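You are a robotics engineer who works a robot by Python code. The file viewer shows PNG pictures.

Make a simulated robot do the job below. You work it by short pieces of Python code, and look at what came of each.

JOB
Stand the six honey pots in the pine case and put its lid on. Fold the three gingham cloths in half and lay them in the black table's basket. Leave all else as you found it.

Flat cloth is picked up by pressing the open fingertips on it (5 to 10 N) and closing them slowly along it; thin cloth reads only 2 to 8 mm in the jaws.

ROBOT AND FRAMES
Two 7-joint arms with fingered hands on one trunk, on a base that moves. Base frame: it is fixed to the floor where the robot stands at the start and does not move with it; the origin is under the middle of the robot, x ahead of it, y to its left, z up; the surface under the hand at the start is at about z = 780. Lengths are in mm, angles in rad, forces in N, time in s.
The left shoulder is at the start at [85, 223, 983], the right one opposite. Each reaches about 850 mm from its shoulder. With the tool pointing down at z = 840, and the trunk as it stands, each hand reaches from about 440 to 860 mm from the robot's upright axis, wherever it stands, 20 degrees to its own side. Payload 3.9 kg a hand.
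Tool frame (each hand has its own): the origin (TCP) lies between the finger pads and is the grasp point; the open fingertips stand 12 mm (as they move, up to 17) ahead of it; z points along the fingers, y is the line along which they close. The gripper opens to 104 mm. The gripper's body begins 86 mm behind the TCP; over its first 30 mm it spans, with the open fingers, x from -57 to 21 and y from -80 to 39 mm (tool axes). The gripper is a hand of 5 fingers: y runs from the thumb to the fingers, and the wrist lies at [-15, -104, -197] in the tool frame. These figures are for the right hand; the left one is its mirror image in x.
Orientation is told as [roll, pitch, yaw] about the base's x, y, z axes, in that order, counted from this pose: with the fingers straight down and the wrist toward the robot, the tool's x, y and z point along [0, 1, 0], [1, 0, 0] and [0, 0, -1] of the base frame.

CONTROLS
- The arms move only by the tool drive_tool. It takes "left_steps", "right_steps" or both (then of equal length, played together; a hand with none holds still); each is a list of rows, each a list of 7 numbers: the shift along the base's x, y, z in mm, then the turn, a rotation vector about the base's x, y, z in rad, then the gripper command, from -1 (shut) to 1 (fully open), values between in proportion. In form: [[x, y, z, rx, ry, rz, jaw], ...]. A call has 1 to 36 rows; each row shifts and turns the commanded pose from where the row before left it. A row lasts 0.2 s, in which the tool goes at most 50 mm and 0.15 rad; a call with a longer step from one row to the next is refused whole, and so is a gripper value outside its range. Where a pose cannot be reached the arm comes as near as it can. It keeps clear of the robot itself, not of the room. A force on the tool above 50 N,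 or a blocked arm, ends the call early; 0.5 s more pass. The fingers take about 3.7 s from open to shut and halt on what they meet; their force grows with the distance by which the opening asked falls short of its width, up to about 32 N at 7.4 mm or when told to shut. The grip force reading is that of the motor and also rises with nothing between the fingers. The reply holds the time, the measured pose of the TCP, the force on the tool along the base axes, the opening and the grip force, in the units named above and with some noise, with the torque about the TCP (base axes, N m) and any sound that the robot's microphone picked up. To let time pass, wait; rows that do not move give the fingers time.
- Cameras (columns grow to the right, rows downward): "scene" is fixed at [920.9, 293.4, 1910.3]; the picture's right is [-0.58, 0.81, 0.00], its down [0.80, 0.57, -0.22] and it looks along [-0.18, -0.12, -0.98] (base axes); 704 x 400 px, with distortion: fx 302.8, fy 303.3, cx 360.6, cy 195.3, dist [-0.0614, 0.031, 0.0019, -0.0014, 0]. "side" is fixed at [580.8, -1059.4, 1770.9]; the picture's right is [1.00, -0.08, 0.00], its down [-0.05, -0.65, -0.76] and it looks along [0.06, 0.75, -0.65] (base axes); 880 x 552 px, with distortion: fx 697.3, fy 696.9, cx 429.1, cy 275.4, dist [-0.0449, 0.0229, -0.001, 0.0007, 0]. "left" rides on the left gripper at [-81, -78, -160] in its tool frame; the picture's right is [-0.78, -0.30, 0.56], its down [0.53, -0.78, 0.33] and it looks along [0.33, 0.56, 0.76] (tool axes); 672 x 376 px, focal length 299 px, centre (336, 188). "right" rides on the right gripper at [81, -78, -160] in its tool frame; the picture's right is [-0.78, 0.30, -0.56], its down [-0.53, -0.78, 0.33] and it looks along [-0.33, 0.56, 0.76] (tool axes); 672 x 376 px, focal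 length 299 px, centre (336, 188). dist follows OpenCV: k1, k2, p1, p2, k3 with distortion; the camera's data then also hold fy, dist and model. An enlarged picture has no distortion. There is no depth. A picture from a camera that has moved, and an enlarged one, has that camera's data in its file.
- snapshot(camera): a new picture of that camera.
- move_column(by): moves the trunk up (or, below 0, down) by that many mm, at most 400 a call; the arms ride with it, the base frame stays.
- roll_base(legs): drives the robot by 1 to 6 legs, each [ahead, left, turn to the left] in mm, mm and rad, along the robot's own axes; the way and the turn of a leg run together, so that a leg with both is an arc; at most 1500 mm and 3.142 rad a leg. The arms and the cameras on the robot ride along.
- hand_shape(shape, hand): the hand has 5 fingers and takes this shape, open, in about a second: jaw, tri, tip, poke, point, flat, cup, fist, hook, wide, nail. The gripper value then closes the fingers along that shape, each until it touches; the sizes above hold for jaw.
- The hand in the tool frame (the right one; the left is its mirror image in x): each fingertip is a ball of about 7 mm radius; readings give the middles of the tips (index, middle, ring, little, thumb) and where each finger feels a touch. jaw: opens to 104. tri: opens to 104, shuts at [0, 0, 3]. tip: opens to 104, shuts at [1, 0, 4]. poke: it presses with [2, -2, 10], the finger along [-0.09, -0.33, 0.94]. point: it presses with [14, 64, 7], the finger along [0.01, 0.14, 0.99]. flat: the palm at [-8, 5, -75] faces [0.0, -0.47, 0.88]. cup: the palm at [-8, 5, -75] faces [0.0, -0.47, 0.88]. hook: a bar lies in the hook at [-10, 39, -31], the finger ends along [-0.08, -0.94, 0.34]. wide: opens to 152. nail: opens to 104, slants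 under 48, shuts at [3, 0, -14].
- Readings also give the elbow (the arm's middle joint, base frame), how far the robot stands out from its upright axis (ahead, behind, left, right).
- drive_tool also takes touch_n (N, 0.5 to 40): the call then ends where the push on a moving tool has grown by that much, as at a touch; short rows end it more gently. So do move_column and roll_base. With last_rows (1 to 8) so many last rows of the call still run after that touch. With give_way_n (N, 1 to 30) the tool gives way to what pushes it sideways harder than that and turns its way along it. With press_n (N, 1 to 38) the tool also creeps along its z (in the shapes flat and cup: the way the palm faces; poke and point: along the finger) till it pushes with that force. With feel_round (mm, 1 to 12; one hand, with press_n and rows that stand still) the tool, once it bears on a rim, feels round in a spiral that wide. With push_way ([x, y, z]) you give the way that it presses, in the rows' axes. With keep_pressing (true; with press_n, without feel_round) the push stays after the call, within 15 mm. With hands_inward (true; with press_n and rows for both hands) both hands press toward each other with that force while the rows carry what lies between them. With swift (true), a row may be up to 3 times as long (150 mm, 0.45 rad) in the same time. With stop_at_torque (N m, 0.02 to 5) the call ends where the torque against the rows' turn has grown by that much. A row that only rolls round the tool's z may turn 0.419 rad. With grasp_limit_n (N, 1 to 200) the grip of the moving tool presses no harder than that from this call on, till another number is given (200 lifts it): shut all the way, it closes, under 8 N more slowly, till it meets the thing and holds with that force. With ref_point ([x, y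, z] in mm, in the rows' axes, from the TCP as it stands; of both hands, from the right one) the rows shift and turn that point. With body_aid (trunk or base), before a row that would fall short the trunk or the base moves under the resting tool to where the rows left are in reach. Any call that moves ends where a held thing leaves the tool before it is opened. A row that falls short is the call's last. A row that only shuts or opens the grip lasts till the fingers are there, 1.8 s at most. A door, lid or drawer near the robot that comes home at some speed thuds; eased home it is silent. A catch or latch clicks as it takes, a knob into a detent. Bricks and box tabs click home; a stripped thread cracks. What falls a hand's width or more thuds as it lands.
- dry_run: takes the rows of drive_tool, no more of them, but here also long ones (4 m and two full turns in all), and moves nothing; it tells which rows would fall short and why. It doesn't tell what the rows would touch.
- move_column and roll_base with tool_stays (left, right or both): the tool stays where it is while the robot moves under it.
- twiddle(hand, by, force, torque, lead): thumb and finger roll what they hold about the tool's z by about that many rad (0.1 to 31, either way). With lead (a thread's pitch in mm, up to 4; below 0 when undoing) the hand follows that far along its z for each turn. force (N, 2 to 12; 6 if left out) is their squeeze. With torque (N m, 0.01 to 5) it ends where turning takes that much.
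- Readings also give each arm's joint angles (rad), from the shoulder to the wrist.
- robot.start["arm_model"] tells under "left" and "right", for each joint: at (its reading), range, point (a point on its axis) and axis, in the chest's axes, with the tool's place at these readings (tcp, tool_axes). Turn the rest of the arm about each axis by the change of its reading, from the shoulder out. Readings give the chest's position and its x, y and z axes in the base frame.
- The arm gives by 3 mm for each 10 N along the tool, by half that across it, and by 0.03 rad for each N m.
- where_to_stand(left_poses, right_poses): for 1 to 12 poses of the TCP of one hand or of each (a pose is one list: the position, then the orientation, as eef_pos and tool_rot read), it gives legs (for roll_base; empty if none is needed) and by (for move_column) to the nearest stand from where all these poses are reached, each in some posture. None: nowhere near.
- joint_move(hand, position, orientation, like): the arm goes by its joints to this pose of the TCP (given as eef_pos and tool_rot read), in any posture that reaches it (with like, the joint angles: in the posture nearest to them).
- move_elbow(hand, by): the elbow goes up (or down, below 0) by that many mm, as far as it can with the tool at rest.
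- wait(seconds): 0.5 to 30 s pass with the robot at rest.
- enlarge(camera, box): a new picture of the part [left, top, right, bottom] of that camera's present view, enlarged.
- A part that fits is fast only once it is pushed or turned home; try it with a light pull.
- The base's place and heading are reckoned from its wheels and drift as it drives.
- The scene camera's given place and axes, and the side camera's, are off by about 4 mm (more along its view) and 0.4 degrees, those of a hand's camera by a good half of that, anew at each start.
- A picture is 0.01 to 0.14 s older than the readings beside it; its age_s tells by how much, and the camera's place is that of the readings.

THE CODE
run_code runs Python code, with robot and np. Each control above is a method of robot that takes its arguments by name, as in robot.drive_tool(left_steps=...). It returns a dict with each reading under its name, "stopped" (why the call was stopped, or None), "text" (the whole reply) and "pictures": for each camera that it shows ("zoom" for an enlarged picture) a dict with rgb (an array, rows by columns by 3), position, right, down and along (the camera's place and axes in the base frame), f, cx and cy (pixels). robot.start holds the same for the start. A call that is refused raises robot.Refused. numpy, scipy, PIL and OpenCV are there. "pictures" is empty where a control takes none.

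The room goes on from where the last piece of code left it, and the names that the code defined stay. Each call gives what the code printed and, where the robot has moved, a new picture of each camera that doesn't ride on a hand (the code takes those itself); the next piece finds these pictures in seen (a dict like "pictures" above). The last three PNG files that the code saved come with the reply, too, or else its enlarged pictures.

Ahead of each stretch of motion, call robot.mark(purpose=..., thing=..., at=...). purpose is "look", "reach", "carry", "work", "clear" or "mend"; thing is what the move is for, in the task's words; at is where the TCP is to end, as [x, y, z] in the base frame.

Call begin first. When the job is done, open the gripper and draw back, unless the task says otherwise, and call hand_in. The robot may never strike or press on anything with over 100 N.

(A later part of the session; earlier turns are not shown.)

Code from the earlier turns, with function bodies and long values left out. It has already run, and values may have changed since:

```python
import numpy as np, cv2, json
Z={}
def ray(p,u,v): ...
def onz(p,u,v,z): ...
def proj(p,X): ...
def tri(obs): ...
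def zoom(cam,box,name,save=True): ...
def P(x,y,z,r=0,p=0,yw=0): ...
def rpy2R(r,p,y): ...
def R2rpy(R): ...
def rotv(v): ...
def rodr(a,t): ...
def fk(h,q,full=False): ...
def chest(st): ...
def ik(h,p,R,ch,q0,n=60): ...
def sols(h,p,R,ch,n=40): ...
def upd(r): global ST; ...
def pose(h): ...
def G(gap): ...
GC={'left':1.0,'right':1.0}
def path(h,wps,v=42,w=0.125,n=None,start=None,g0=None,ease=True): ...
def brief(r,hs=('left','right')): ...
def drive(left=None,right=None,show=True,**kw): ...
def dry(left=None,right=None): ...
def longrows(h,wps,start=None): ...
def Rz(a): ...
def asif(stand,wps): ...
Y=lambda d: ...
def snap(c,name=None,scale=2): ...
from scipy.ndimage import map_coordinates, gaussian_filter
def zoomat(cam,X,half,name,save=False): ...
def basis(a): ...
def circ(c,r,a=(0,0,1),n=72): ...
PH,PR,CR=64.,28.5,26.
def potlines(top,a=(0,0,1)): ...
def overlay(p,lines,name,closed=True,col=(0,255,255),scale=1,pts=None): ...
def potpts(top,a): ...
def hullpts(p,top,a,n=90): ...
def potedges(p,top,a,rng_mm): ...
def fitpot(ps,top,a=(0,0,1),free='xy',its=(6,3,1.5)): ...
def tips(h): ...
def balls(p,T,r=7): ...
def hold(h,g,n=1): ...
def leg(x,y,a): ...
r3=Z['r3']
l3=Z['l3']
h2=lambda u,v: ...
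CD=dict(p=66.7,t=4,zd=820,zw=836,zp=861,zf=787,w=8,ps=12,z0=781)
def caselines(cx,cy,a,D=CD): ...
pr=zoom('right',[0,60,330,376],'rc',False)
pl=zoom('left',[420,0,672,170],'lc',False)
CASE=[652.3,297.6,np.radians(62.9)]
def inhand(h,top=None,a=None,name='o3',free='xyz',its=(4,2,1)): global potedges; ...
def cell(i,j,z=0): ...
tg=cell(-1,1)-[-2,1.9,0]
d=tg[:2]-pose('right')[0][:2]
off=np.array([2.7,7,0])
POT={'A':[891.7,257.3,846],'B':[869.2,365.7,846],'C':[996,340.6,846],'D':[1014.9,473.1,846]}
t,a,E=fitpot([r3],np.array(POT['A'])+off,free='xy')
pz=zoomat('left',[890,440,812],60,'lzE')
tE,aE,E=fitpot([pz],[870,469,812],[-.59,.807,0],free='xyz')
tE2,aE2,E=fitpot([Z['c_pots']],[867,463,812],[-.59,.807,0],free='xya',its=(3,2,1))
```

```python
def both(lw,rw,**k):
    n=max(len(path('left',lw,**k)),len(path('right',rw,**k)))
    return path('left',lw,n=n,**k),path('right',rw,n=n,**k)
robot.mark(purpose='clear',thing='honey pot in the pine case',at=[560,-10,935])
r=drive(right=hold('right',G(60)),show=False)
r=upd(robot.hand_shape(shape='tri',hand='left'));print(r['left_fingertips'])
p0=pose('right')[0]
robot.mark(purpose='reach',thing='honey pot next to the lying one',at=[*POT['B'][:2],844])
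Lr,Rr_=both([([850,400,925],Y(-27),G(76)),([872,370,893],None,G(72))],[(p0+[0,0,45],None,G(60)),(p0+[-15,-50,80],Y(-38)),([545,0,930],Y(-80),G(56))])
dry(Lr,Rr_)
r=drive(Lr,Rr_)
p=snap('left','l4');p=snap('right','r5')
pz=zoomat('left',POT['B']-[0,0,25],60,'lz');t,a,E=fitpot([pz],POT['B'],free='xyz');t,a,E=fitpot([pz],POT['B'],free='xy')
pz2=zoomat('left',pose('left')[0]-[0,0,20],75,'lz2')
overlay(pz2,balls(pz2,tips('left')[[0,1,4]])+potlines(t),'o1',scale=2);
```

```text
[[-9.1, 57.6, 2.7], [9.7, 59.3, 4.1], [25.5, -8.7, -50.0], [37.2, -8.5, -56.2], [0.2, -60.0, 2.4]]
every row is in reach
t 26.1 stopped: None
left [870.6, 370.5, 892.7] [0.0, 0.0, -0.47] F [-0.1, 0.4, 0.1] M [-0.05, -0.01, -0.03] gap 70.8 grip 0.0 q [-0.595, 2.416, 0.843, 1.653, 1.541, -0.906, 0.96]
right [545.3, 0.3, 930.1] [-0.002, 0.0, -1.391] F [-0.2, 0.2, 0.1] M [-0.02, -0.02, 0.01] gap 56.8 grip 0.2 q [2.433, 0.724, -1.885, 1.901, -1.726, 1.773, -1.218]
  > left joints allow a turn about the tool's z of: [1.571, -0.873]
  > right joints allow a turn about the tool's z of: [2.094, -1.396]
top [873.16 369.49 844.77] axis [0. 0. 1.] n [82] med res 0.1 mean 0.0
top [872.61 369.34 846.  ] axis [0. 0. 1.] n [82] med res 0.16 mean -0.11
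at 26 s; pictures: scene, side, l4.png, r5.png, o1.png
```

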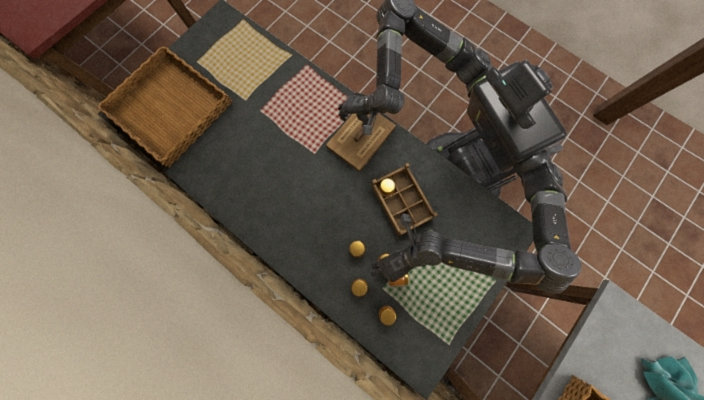

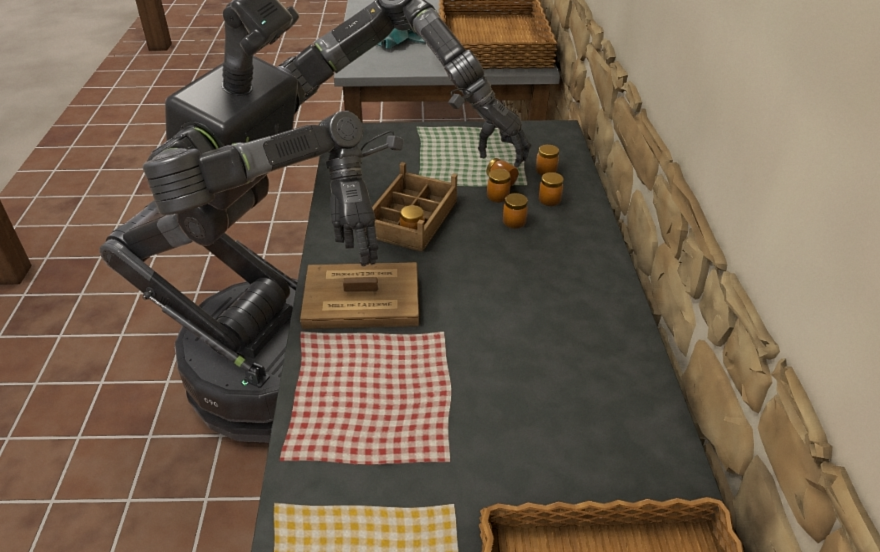

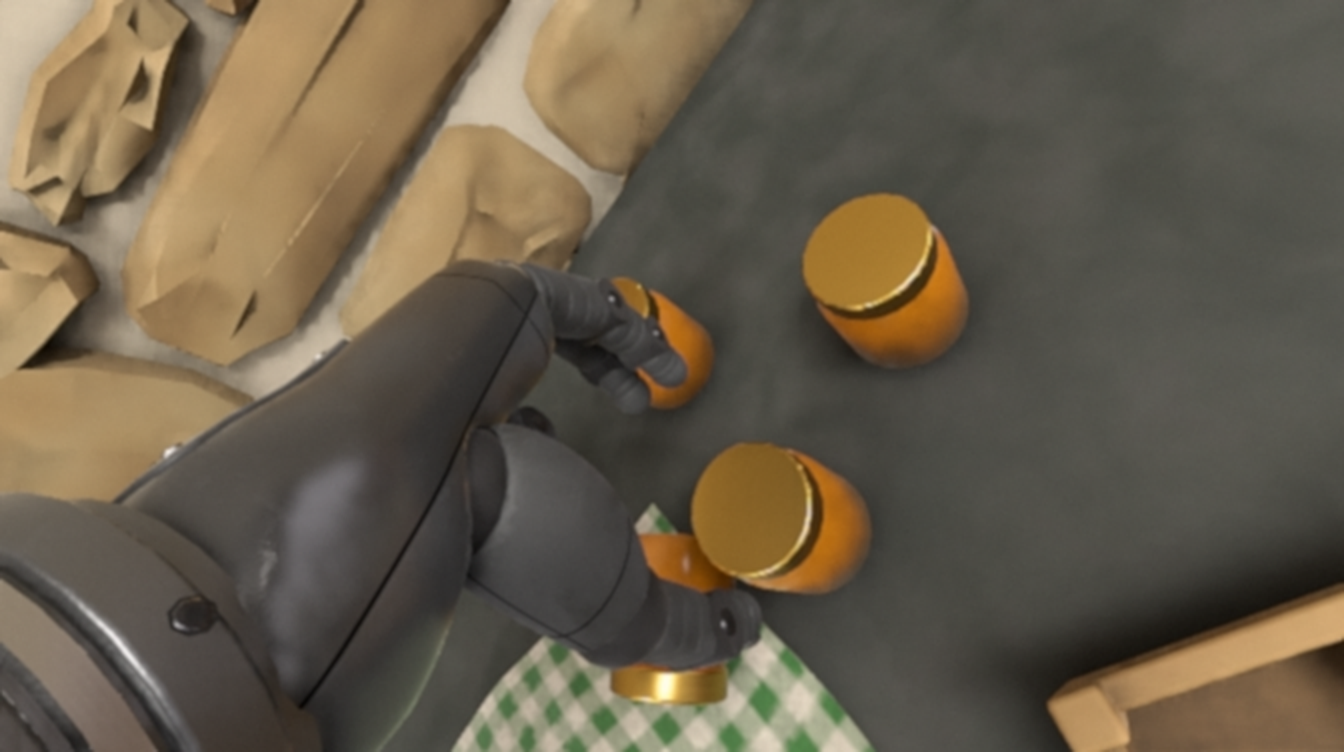

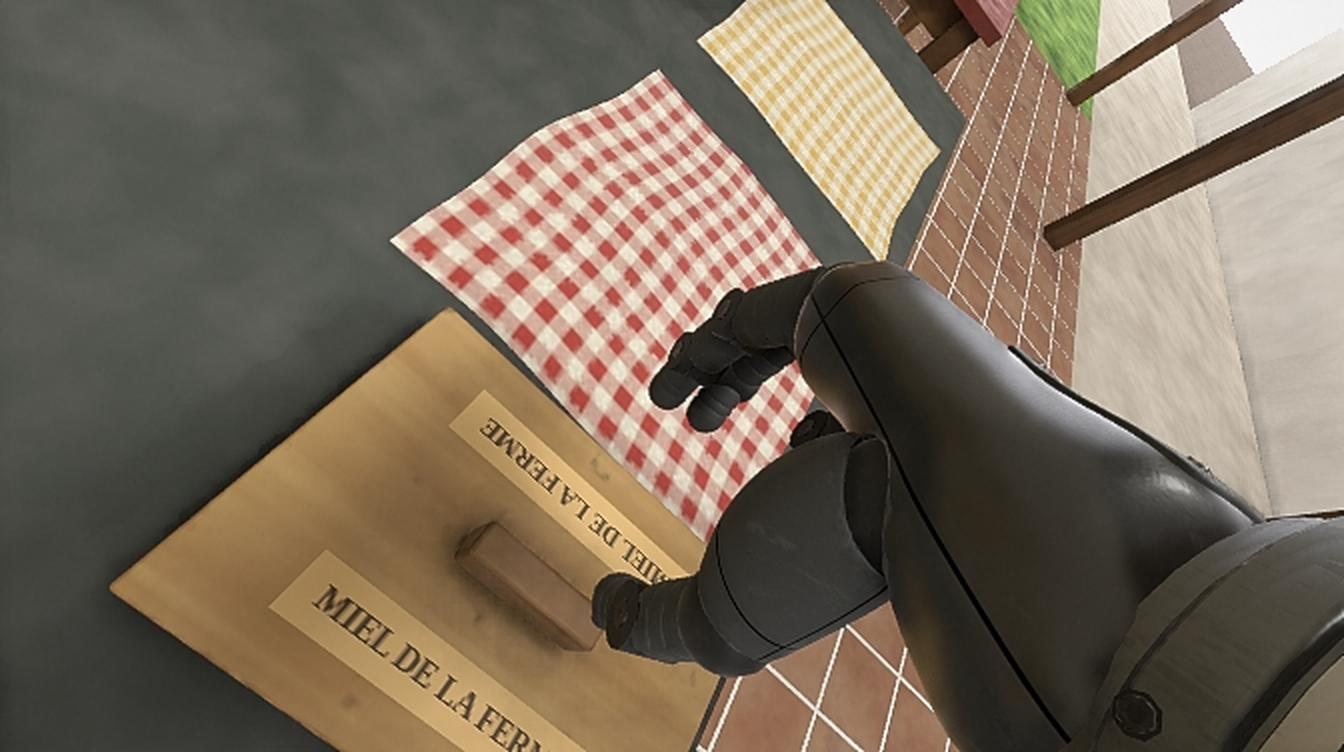

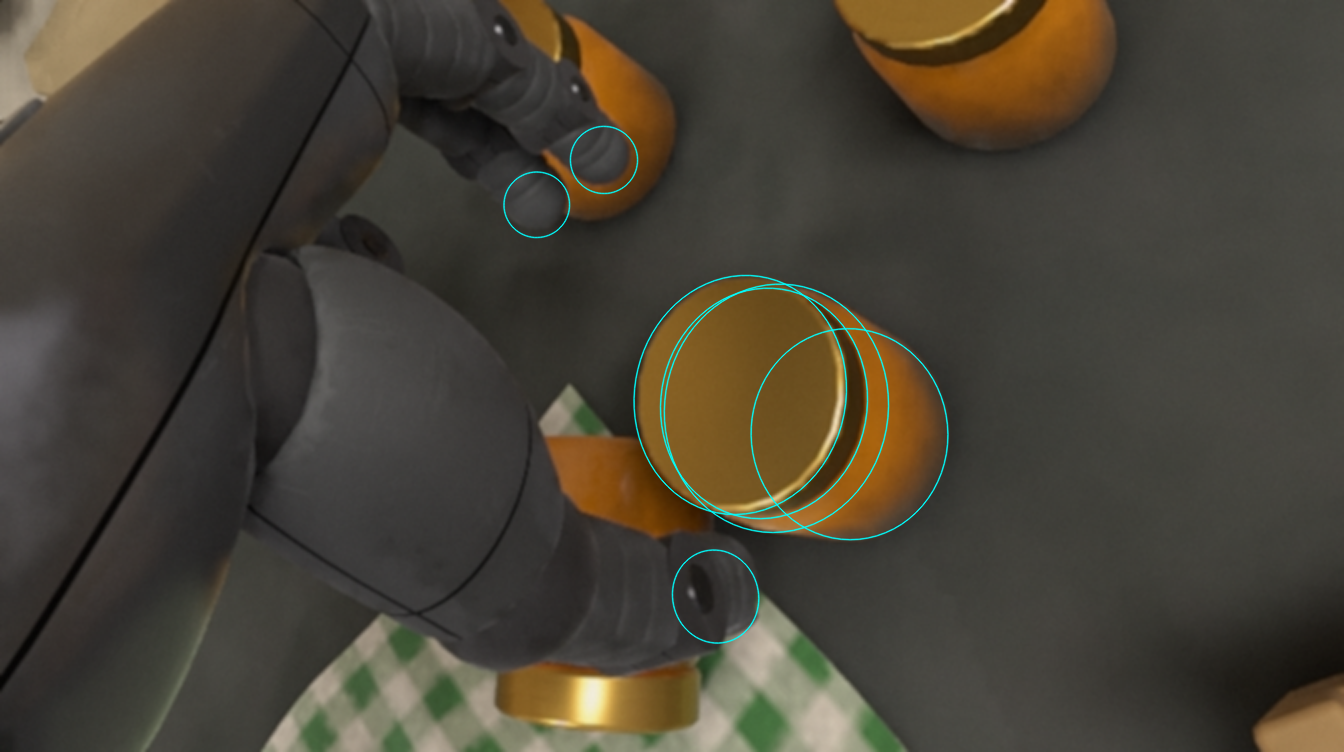

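```python
def grab(h,top,yaw,dz=-1.8,dy=1.8,g=39):
    R=Y(yaw);tg=np.array([top[0],top[1],845.3+dz])+dy*R[:,1]
    r=drive(**{h:path(h,[(tg+[0,0,20],R,G(68)),(tg,None,G(66))],v=25)+hold(h,G(g),2)},grasp_limit_n=20);return r
r=grab('left',[873,369.5],-27)
if r['left_grip_force']>8 and r['left_finger_gap']>38:
    tg=cell(1,-1)
    robot.mark(purpose='carry',thing='honey pot into the pine case',at=[*tg[:2],852])
    p0=pose('left')[0]
    rows=path('left',[(p0+[0,-2,60],None,G(38)),(p0+[-60,0,100],None),(tg+[25,0,945],Y(-27)),(tg+[2,-1,930],None)]);dry(rows)
    r=drive(left=rows)
    p=snap('left','l5');t,a=inhand('left');overlay(p,caselines(*CASE),'o1',scale=2)
```

```text
t 28.6 stopped: None
left [874.3, 368.7, 843.5] [0.0, 0.0, -0.47] F [-0.5, 0.5, 0.0] M [0.01, -0.02, 0.0] gap 40.8 grip 13.8 q [-0.693, 2.409, 0.836, 1.672, 1.419, -0.845, 1.051]
  > left_mean force: [-0.59, 0.38, 0.02]
  > left_touch: [[-7.0, 22.7, 3.9], [9.1, 23.0, 4.2], -, -, [-1.3, -26.9, 4.0]]
  > right_mean force: [0.12, 0.12, 0.07]
  > left joints allow a turn about the tool's z of: [1.745, -0.873]
every row is in reach
t 31.3 stopped: None
left [654.8, 372.1, 930.2] [0.004, 0.0, -0.47] F [0.3, 0.1, -2.1] M [0.0, 0.04, -0.02] gap 41.0 grip 11.4 q [-0.271, 2.445, 0.956, 2.285, 1.569, -1.143, 1.532]
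  > left_touch: [[-7.3, 23.1, 5.2], [7.7, 22.0, 5.0], -, -, [-0.8, -26.6, 4.3]]
  > left joints allow a turn about the tool's z of: [2.793, -0.524]
top [654.3  371.73 931.83] axis [0. 0. 1.] n [40] med res 0.15 mean 0.0
in tool [-0.55 -0.27 -1.64] [ 0. -0. -1.] bottom off [ -0.5   -0.37 -62.37]
at 31 s; pictures: scene, side, l5.png, o3.png, o1.png
```

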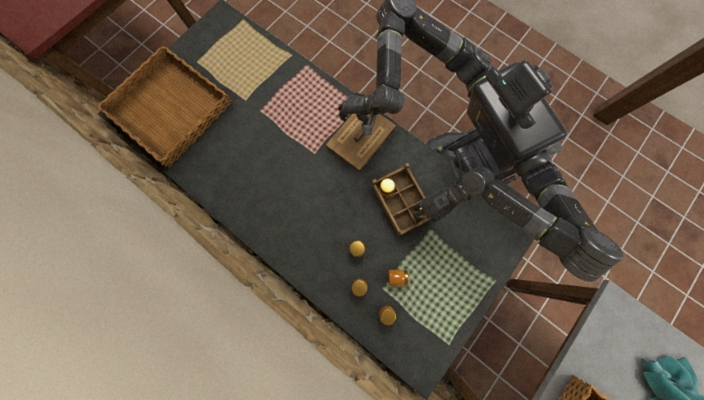

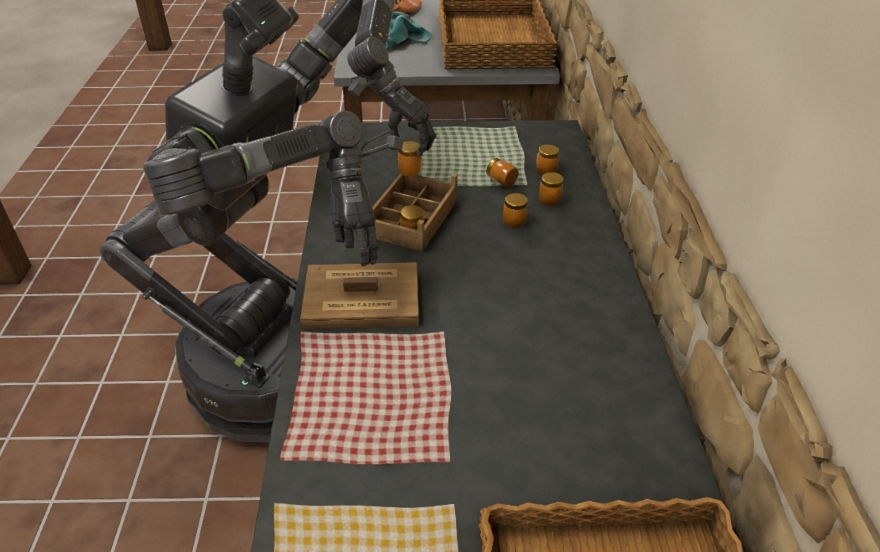

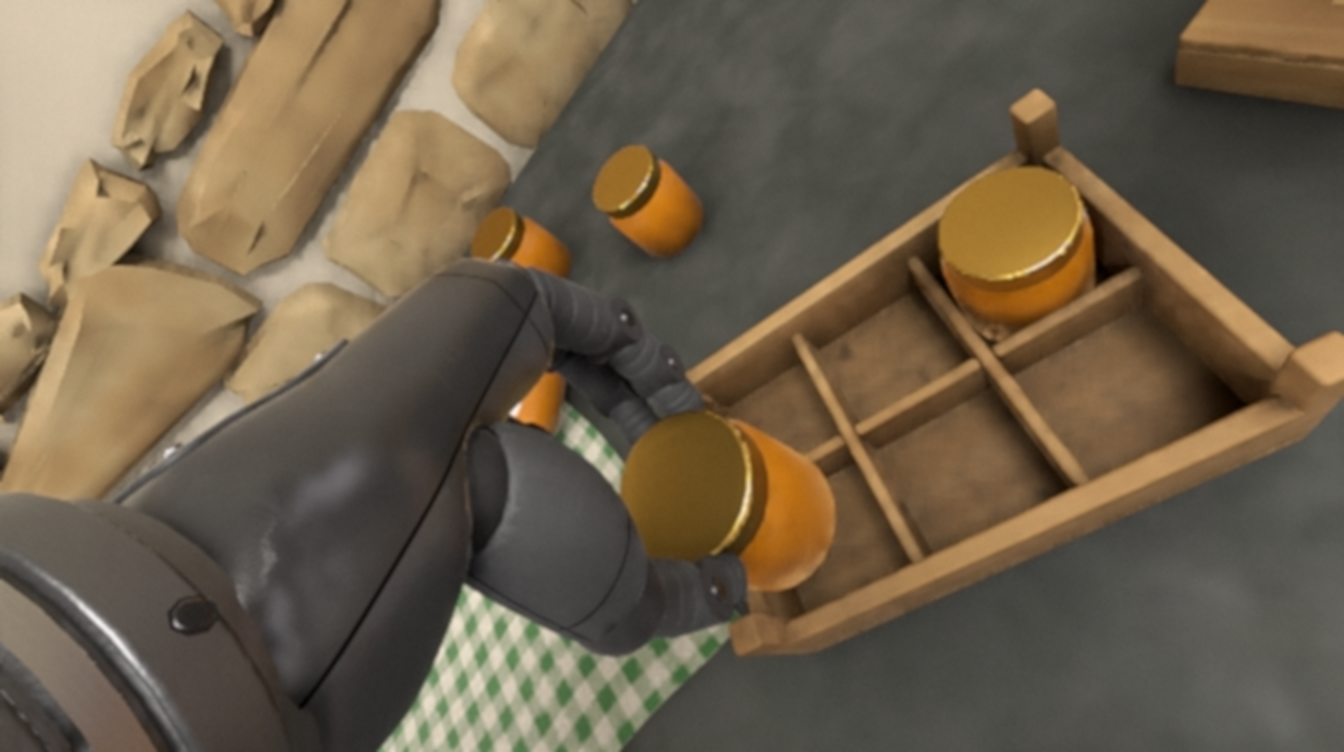

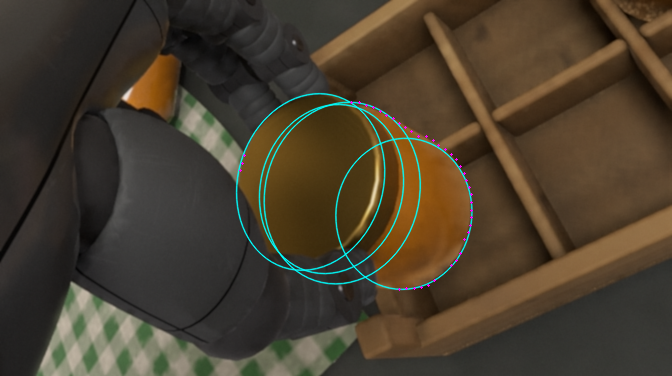

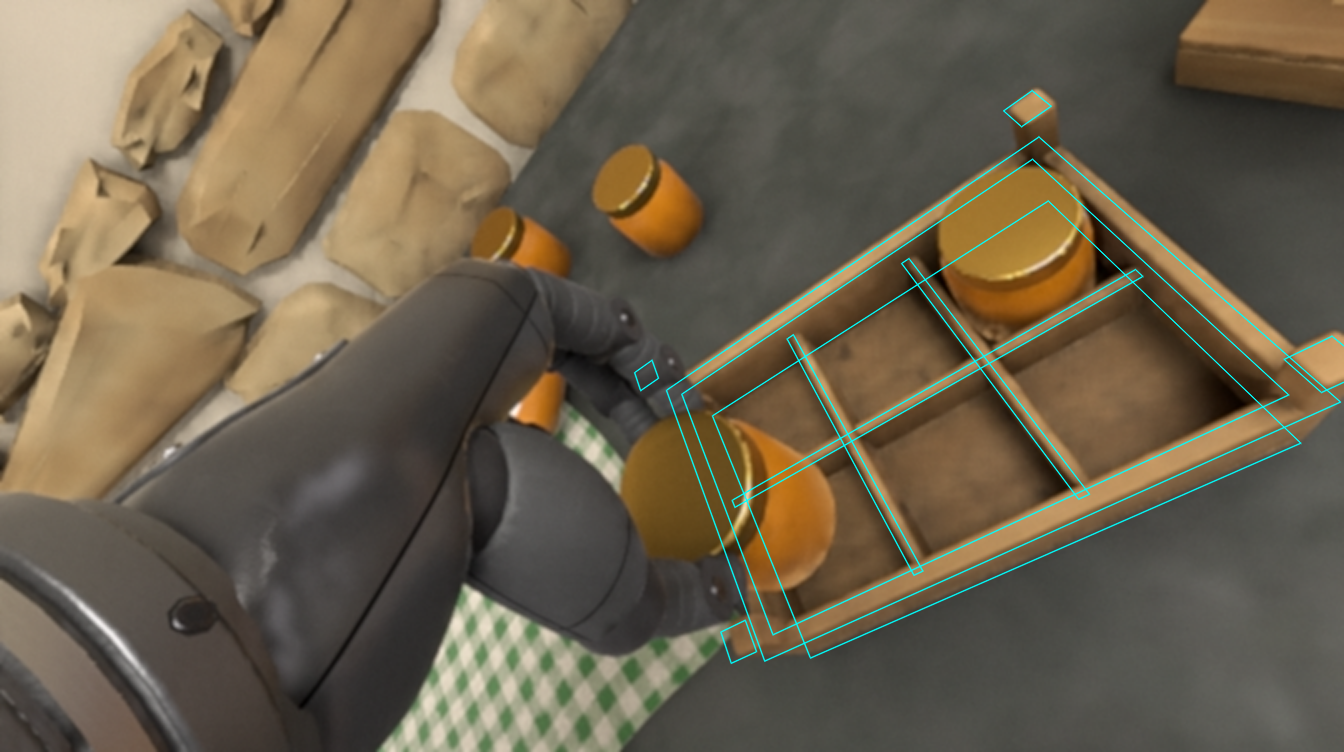

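```python
def divpts(c,segs):
    cx,cy,a=c;u=np.array([np.cos(a),np.sin(a),0]);v=np.array([np.sin(a),-np.cos(a),0]);o=np.array([cx,cy,CD['zd']-.5])
    return np.vstack([o+np.outer(np.linspace(i0,i1,25),u)+np.outer(np.linspace(j0,j1,25),v) for i0,j0,i1,j1 in segs])
def fitdiv(p,segs,c0=None):
    c0=np.array(c0 or CASE);g=gaussian_filter(p['rgb'].astype(float).sum(2),1.2);best=(-1,None)
    for dx in np.arange(-5,5.1,.25):
        for dy in np.arange(-5,5.1,.25):
            c=c0+[dx,dy,0];uv=proj(p,divpts(c,segs));s=map_coordinates(g,[uv[:,1],uv[:,0]],order=1,mode='nearest').mean()
            if s>best[0]:best=(s,c)
    return list(best[1])
pz=zoomat('left',cell(0,0,820),70,'lz')
cL=fitdiv(pz,[(33.6,-50,33.6,55),(-33.6,-50,-33.6,55),(-28,0,28,0),(-90,0,-40,0)]);print(cL)
print(fitdiv(pr,[(33.6,-50,33.6,55),(-33.6,-50,-33.6,55),(-28,0,28,0),(-85,0,-40,0)]))
overlay(pz,caselines(*cL),'o1',scale=2);
```

```text
[np.float64(651.3), np.float64(295.1), np.float64(1.0978120995044334)]
[np.float64(652.3), np.float64(298.1), np.float64(1.0978120995044334)]
at 31 s; pictures: o1.png
```

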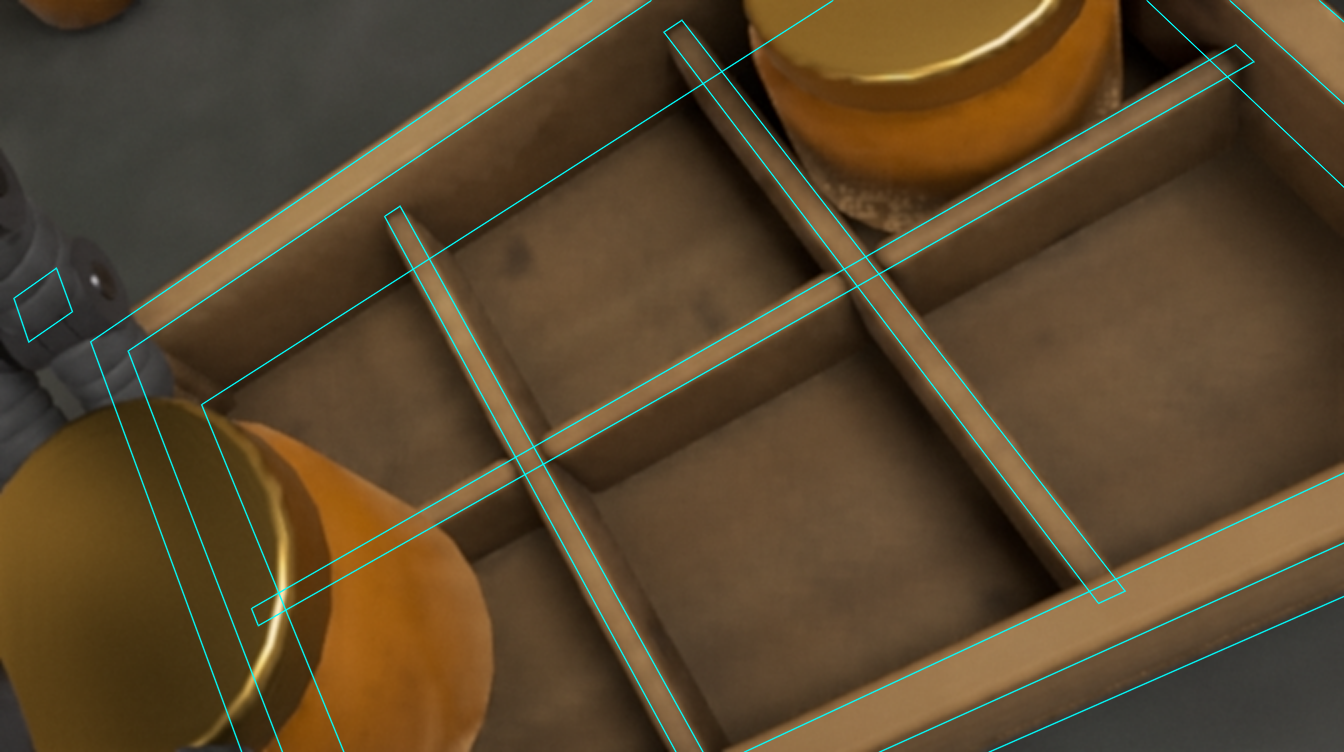

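```python
CASE_R=[652.3,298.0,CASE[2]];CASE=[651.5,295.7,CASE[2]]
def lower(h,tg,zs=903,ze=849,tn=3.5,R=None):
    p,_=pose(h);g=GC[h]
    if p[2]>zs+6: drive(**{h:path(h,[([tg[0],tg[1],zs],R,g)],v=20)},show=False)
    p,_=pose(h);d=np.array(tg[:2])-p[:2];n=int(np.ceil((p[2]-ze)/5));dz=(ze-p[2])/n
    return drive(**{h:[[d[0],d[1],dz,0,0,0,g]]+[[0,0,dz,0,0,0,g]]*(n-1)},touch_n=tn)
tg=cell(1,-1)-[-.5,-.4,0];print(tg)
r=lower('left',tg)
p=snap('left','l6');ps=zoomat('side',cell(0,0,830),110,'sz',True)
```

```text
[652.7  371.23   0.  ]
t 35.6 stopped: stopped in row 11 (left hand): the force on the tool changed by as much as was asked; the commanded pose now lies on the row's line, as far along as the tool got
left [651.9, 371.4, 851.7] [0.002, 0.0, -0.47] F [-0.5, 0.1, -0.6] M [0.01, -0.01, 0.01] gap 41.2 grip 12.5 q [-0.541, 2.429, 0.984, 2.384, 1.251, -1.19, 1.745]
  > left_touch: [[-7.1, 21.6, 4.8], [7.9, 21.6, 4.1], -, -, [-1.2, -26.3, 5.2]]
  > left joints allow a turn about the tool's z of: [2.967, -0.524]
  > stopped in row 11 (left hand): the force on the tool changed by as much as was asked; the commanded pose now lies on the row's line, as far along as the tool got
at 36 s; pictures: scene, side, l6.png, sz.png
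```

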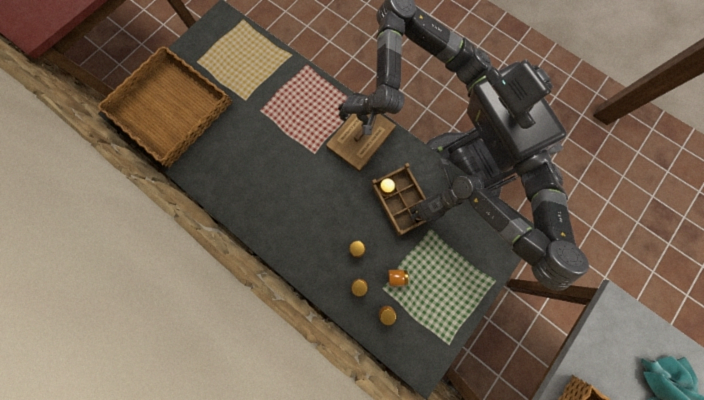

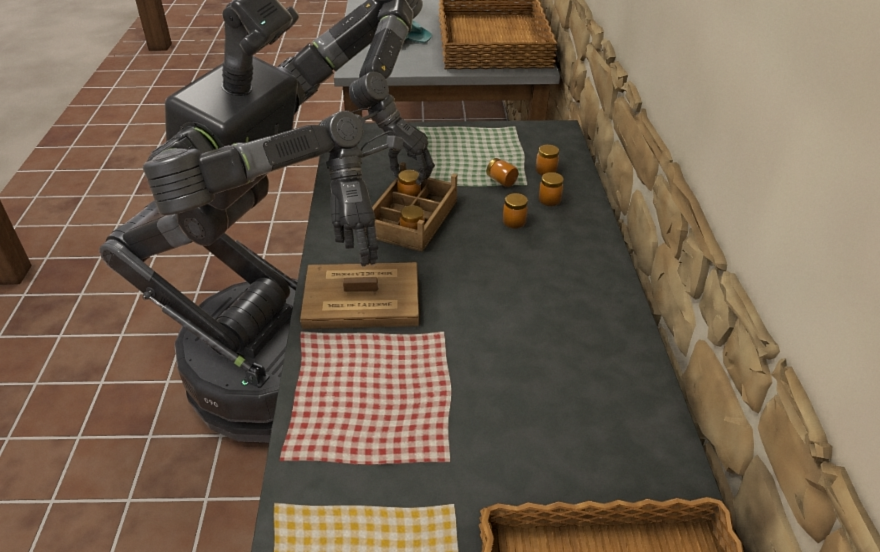

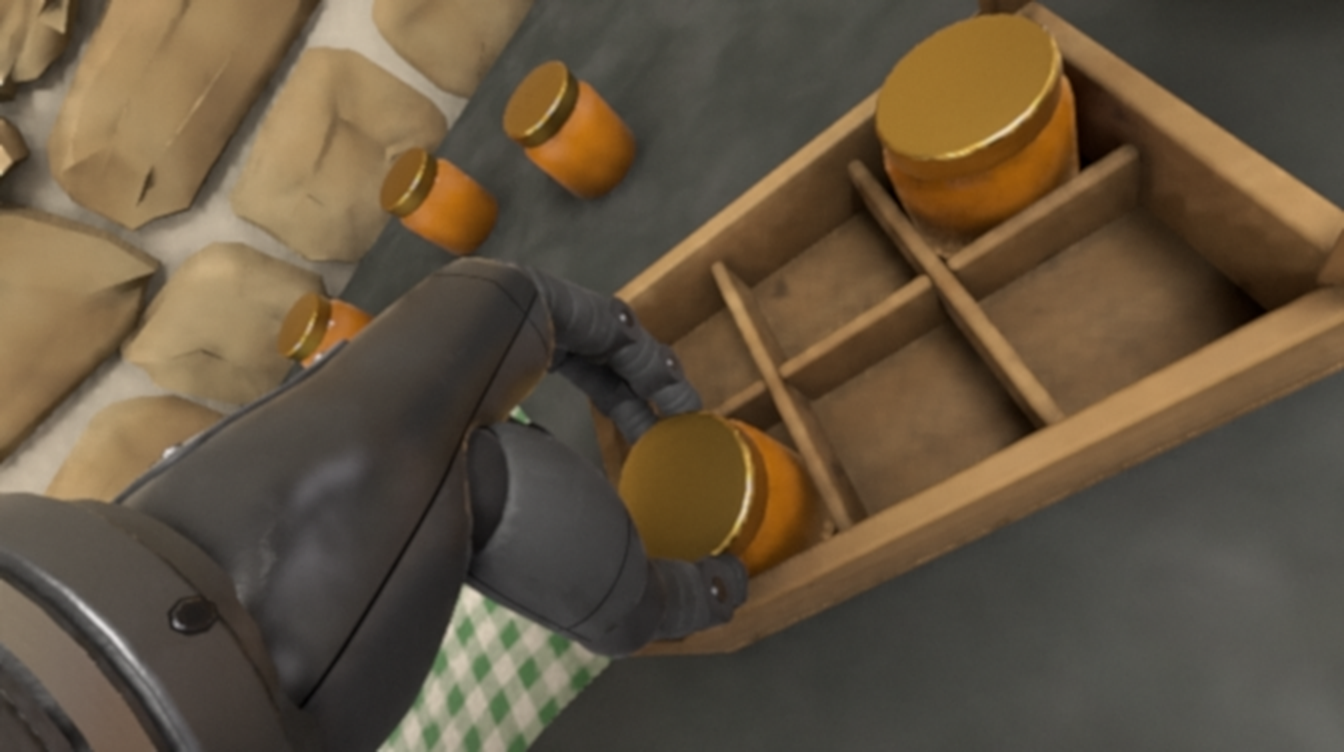

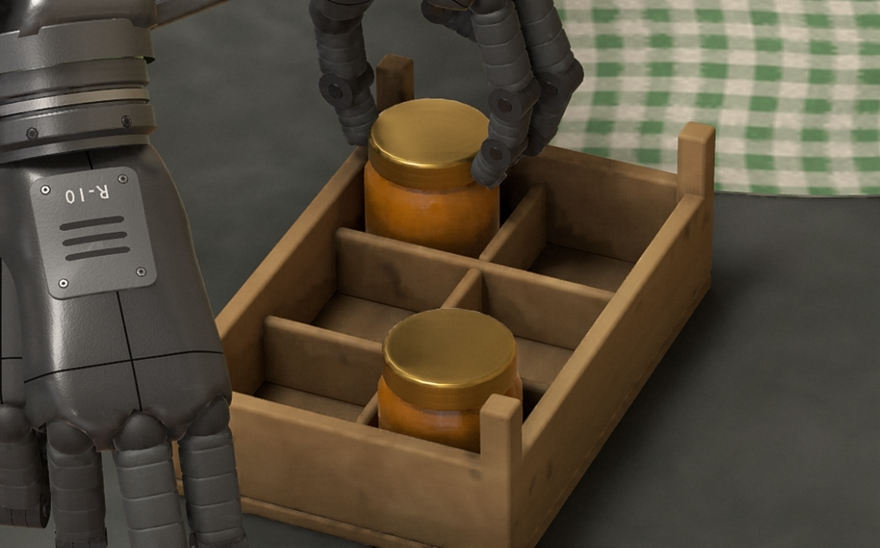

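```python
pz=zoomat('scene',[888,434,812],70,'cz');tE2,aE2,E=fitpot([pz],[867,463,812],[-.59,.807,0],free='xy',its=(4,2,1))
overlay(pz,potlines(tE2,aE2),'o1',pts=E[0][0])
ps=zoomat('side',[888,434,812],60,'sz');t_,a_,E=fitpot([ps],[867,463,812],[-.59,.807,0],free='xya',its=(4,2,1))
overlay(ps,potlines(t_,a_),'o2',pts=E[0][0])
aE=np.array([-.59,.807,0]);aE/=np.linalg.norm(aE);yE=np.array([aE[1],-aE[0],0]);yawE=np.degrees(np.arctan2(yE[1],yE[0]))
RE=rotv(yE*np.radians(-55))@Y(yawE);RE2=rotv(yE*np.radians(35))@Y(yawE)
TE=np.array([871,466,811.]);gE=TE-9*aE-4*RE[:,2]
p0=pose('left')[0]
w=[(p0+[0,0,50],Y(-27)),(p0+[80,70,95],rotv(yE*np.radians(-25))@Y(5)),(gE+[0,0,55]+20*aE,RE),(gE,RE),(gE+[0,0,70],RE),(cell(1,1,950),Rz(np.radians(-72-yawE))@RE2),(cell(1,1,852),Rz(np.radians(-72-yawE))@RE2)]
dry(longrows('left',w))
```

```text
top [868.88 461.42 812.  ] axis [-0.59  0.81  0.  ] n [37] med res 0.21 mean 0.0
top [868.8  460.05 812.  ] axis [-0.61  0.79  0.02] n [18] med res 0.22 mean 0.0
every row is in reach
at 36 s; pictures: scene, side, o1.png, o2.png
```

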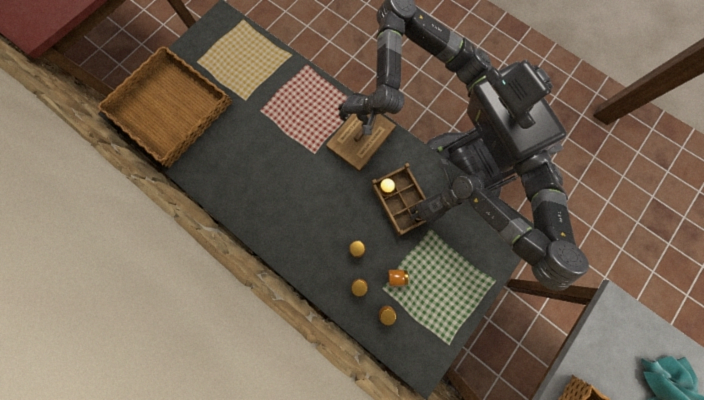

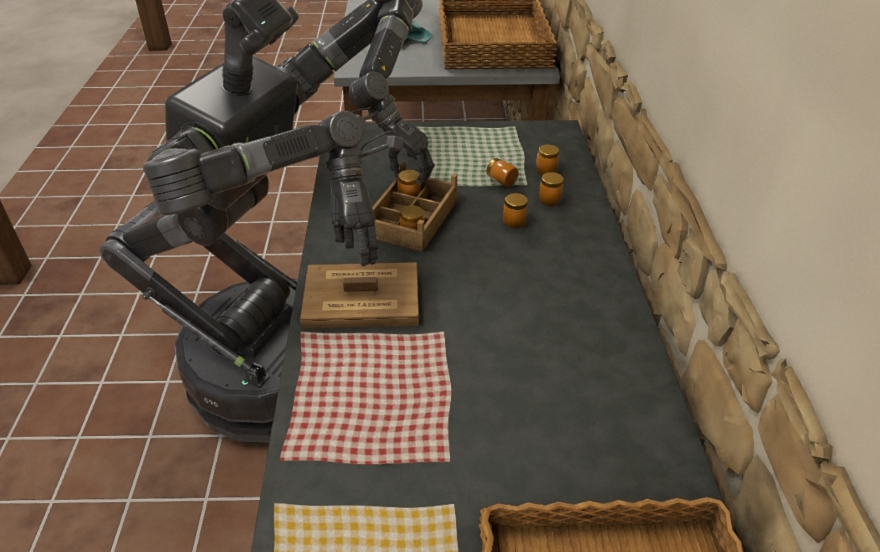

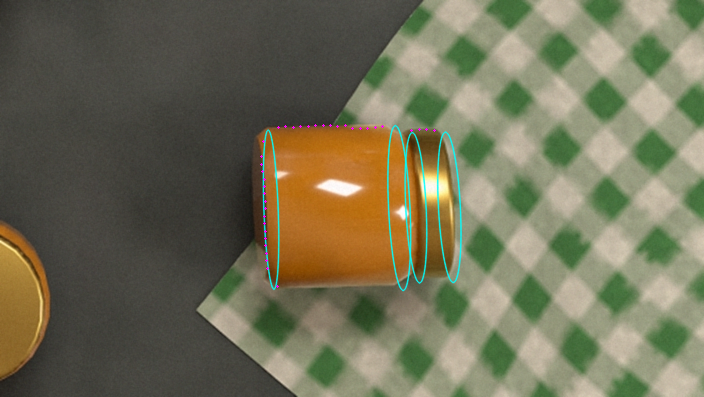

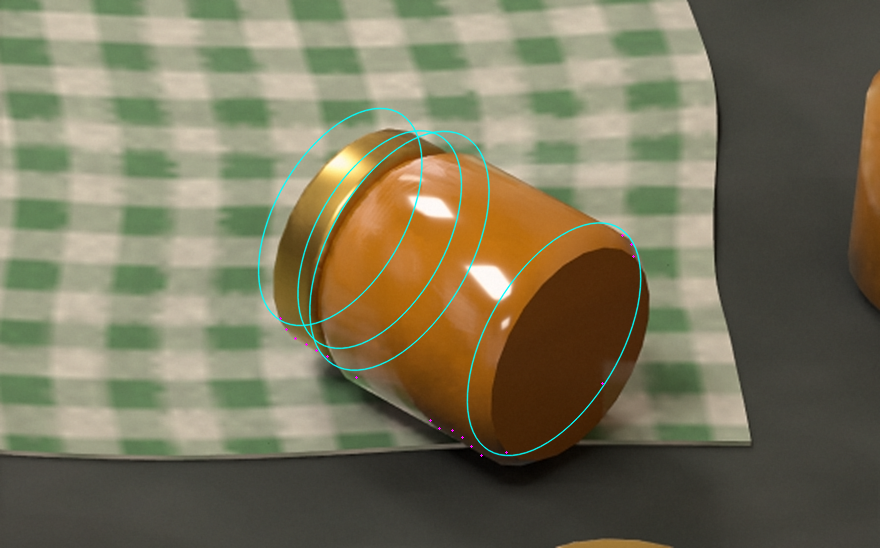

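```python
robot.mark(purpose='clear',thing='honey pot in the pine case',at=list(p0+[0,0,50]))
drive(left=hold('left',G(58)),show=False)
robot.mark(purpose='reach',thing='lying honey pot',at=list(gE))
rows=path('left',[(p0+[0,0,40],Y(-27),G(58)),(p0+[75,55,85],rotv(yE*np.radians(-22))@Y(2),G(76)),(gE+[0,0,48]+14*aE,RE,G(80))]);dry(rows)
r=drive(left=rows);print(r['left_elbow'])
p=snap('left','l7')
pz=zoomat('left',TE-30*aE,65,'lz');t,a,E=fitpot([pz],TE,aE,free='xy',its=(5,3,1.5))
overlay(pz,potlines(t,a),'o1',scale=2);
```

```text
every row is in reach
t 40.6 stopped: None
left [866.0, 473.0, 860.8] [-0.96, 0.0, 0.628] F [-0.6, 0.0, 0.3] M [0.08, -0.08, 0.03] gap 82.0 grip 0.1 q [-0.735, 1.89, 0.813, 2.241, 0.414, -1.161, 2.845]
  > left joints allow a turn about the tool's z of: [1.571, -0.698]
[621.0, 835.0, 1035.0]
top [870.71 464.43 811.  ] axis [-0.59  0.81  0.  ] n [45] med res 0.26 mean -0.11
at 41 s; pictures: scene, side, l7.png, o1.png
```

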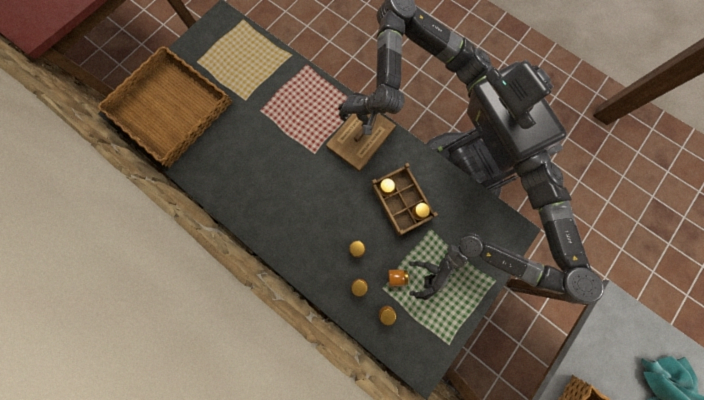

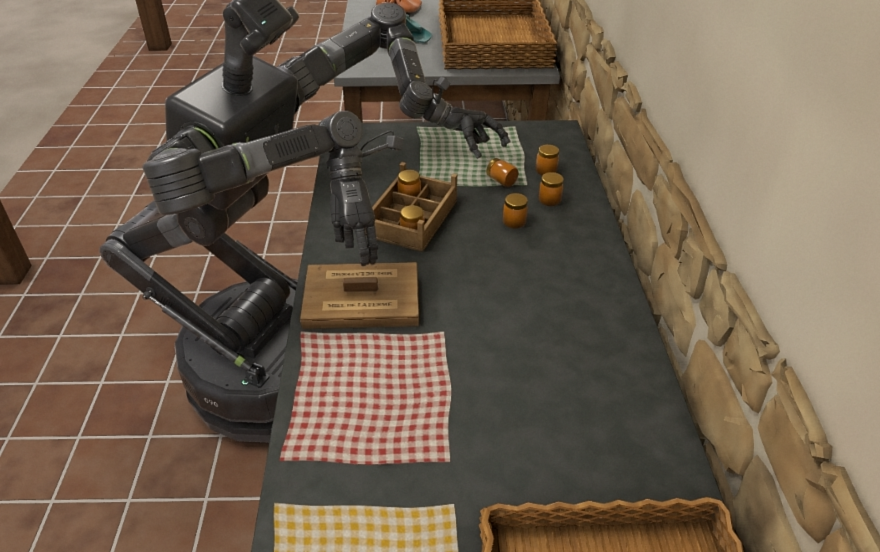

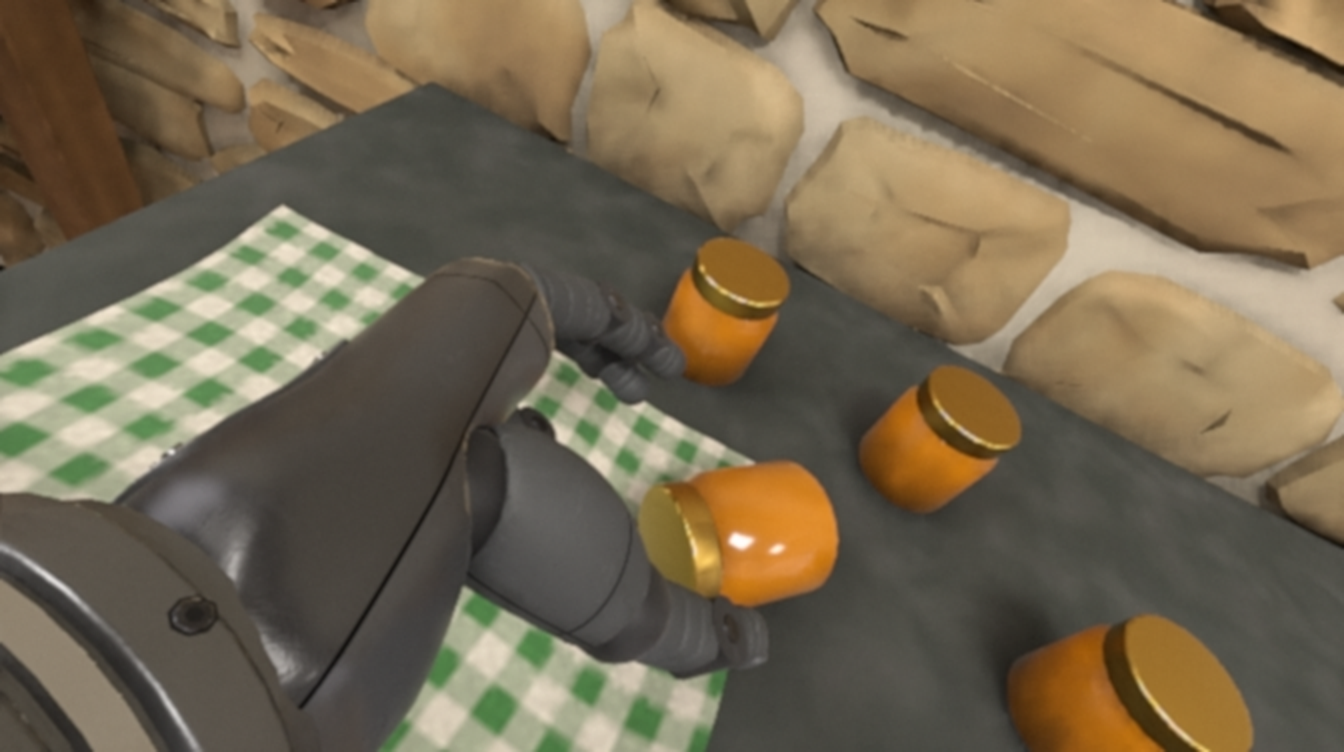

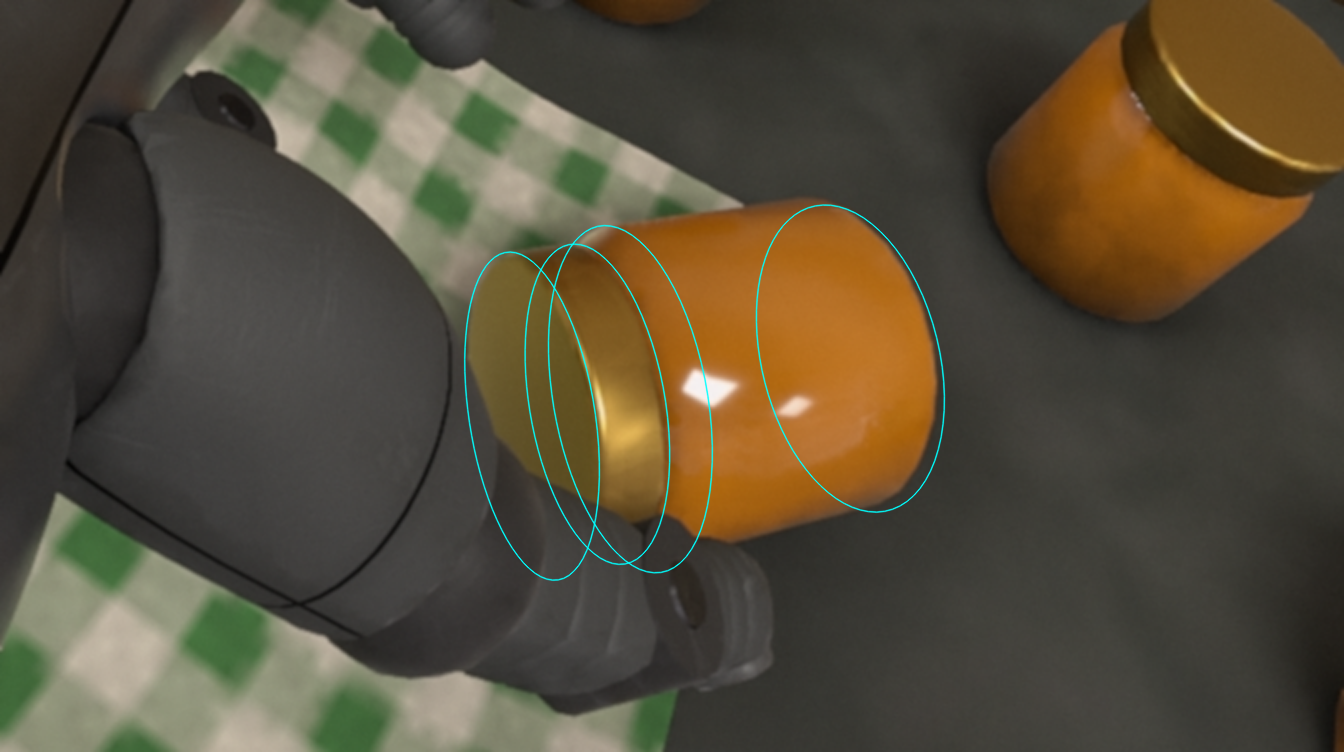

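```python
t,a,E=fitpot([pz],t,aE,free='xyz',its=(3,1.5,1))
t,a,E=fitpot([pz],t,aE,free='xyza',its=(2,1.5,1))
overlay(pz,potlines(t,a),'o1',scale=2,pts=E[0][0])
t2,a2,E=fitpot([pz],[871,464,809.5],aE,free='xya',its=(3,1.5,1))
overlay(pz,potlines(t2,a2),'o2',scale=2,pts=E[0][0])
for k in 'CD':
    q=zoomat('left',np.array(POT[k])-[0,0,30],60,'lz'+k);fitpot([q],[*POT[k][:2],845],free='xy')
```

```text
top [878.88 460.9  802.25] axis [-0.59  0.81  0.  ] n [54] med res 0.16 mean -0.0
top [878.32 460.48 801.79] axis [-0.6   0.8  -0.01] n [56] med res 0.1 mean 0.0
top [873.59 463.   809.5 ] axis [-0.61  0.79  0.05] n [54] med res 0.18 mean 0.0
top [999.06 345.37 845.  ] axis [0. 0. 1.] n [82] med res 0.15 mean -0.09
top [1017.66  478.13  845.  ] axis [0. 0. 1.] n [75] med res 0.23 mean -0.23
at 41 s; pictures: o1.png, o2.png
```

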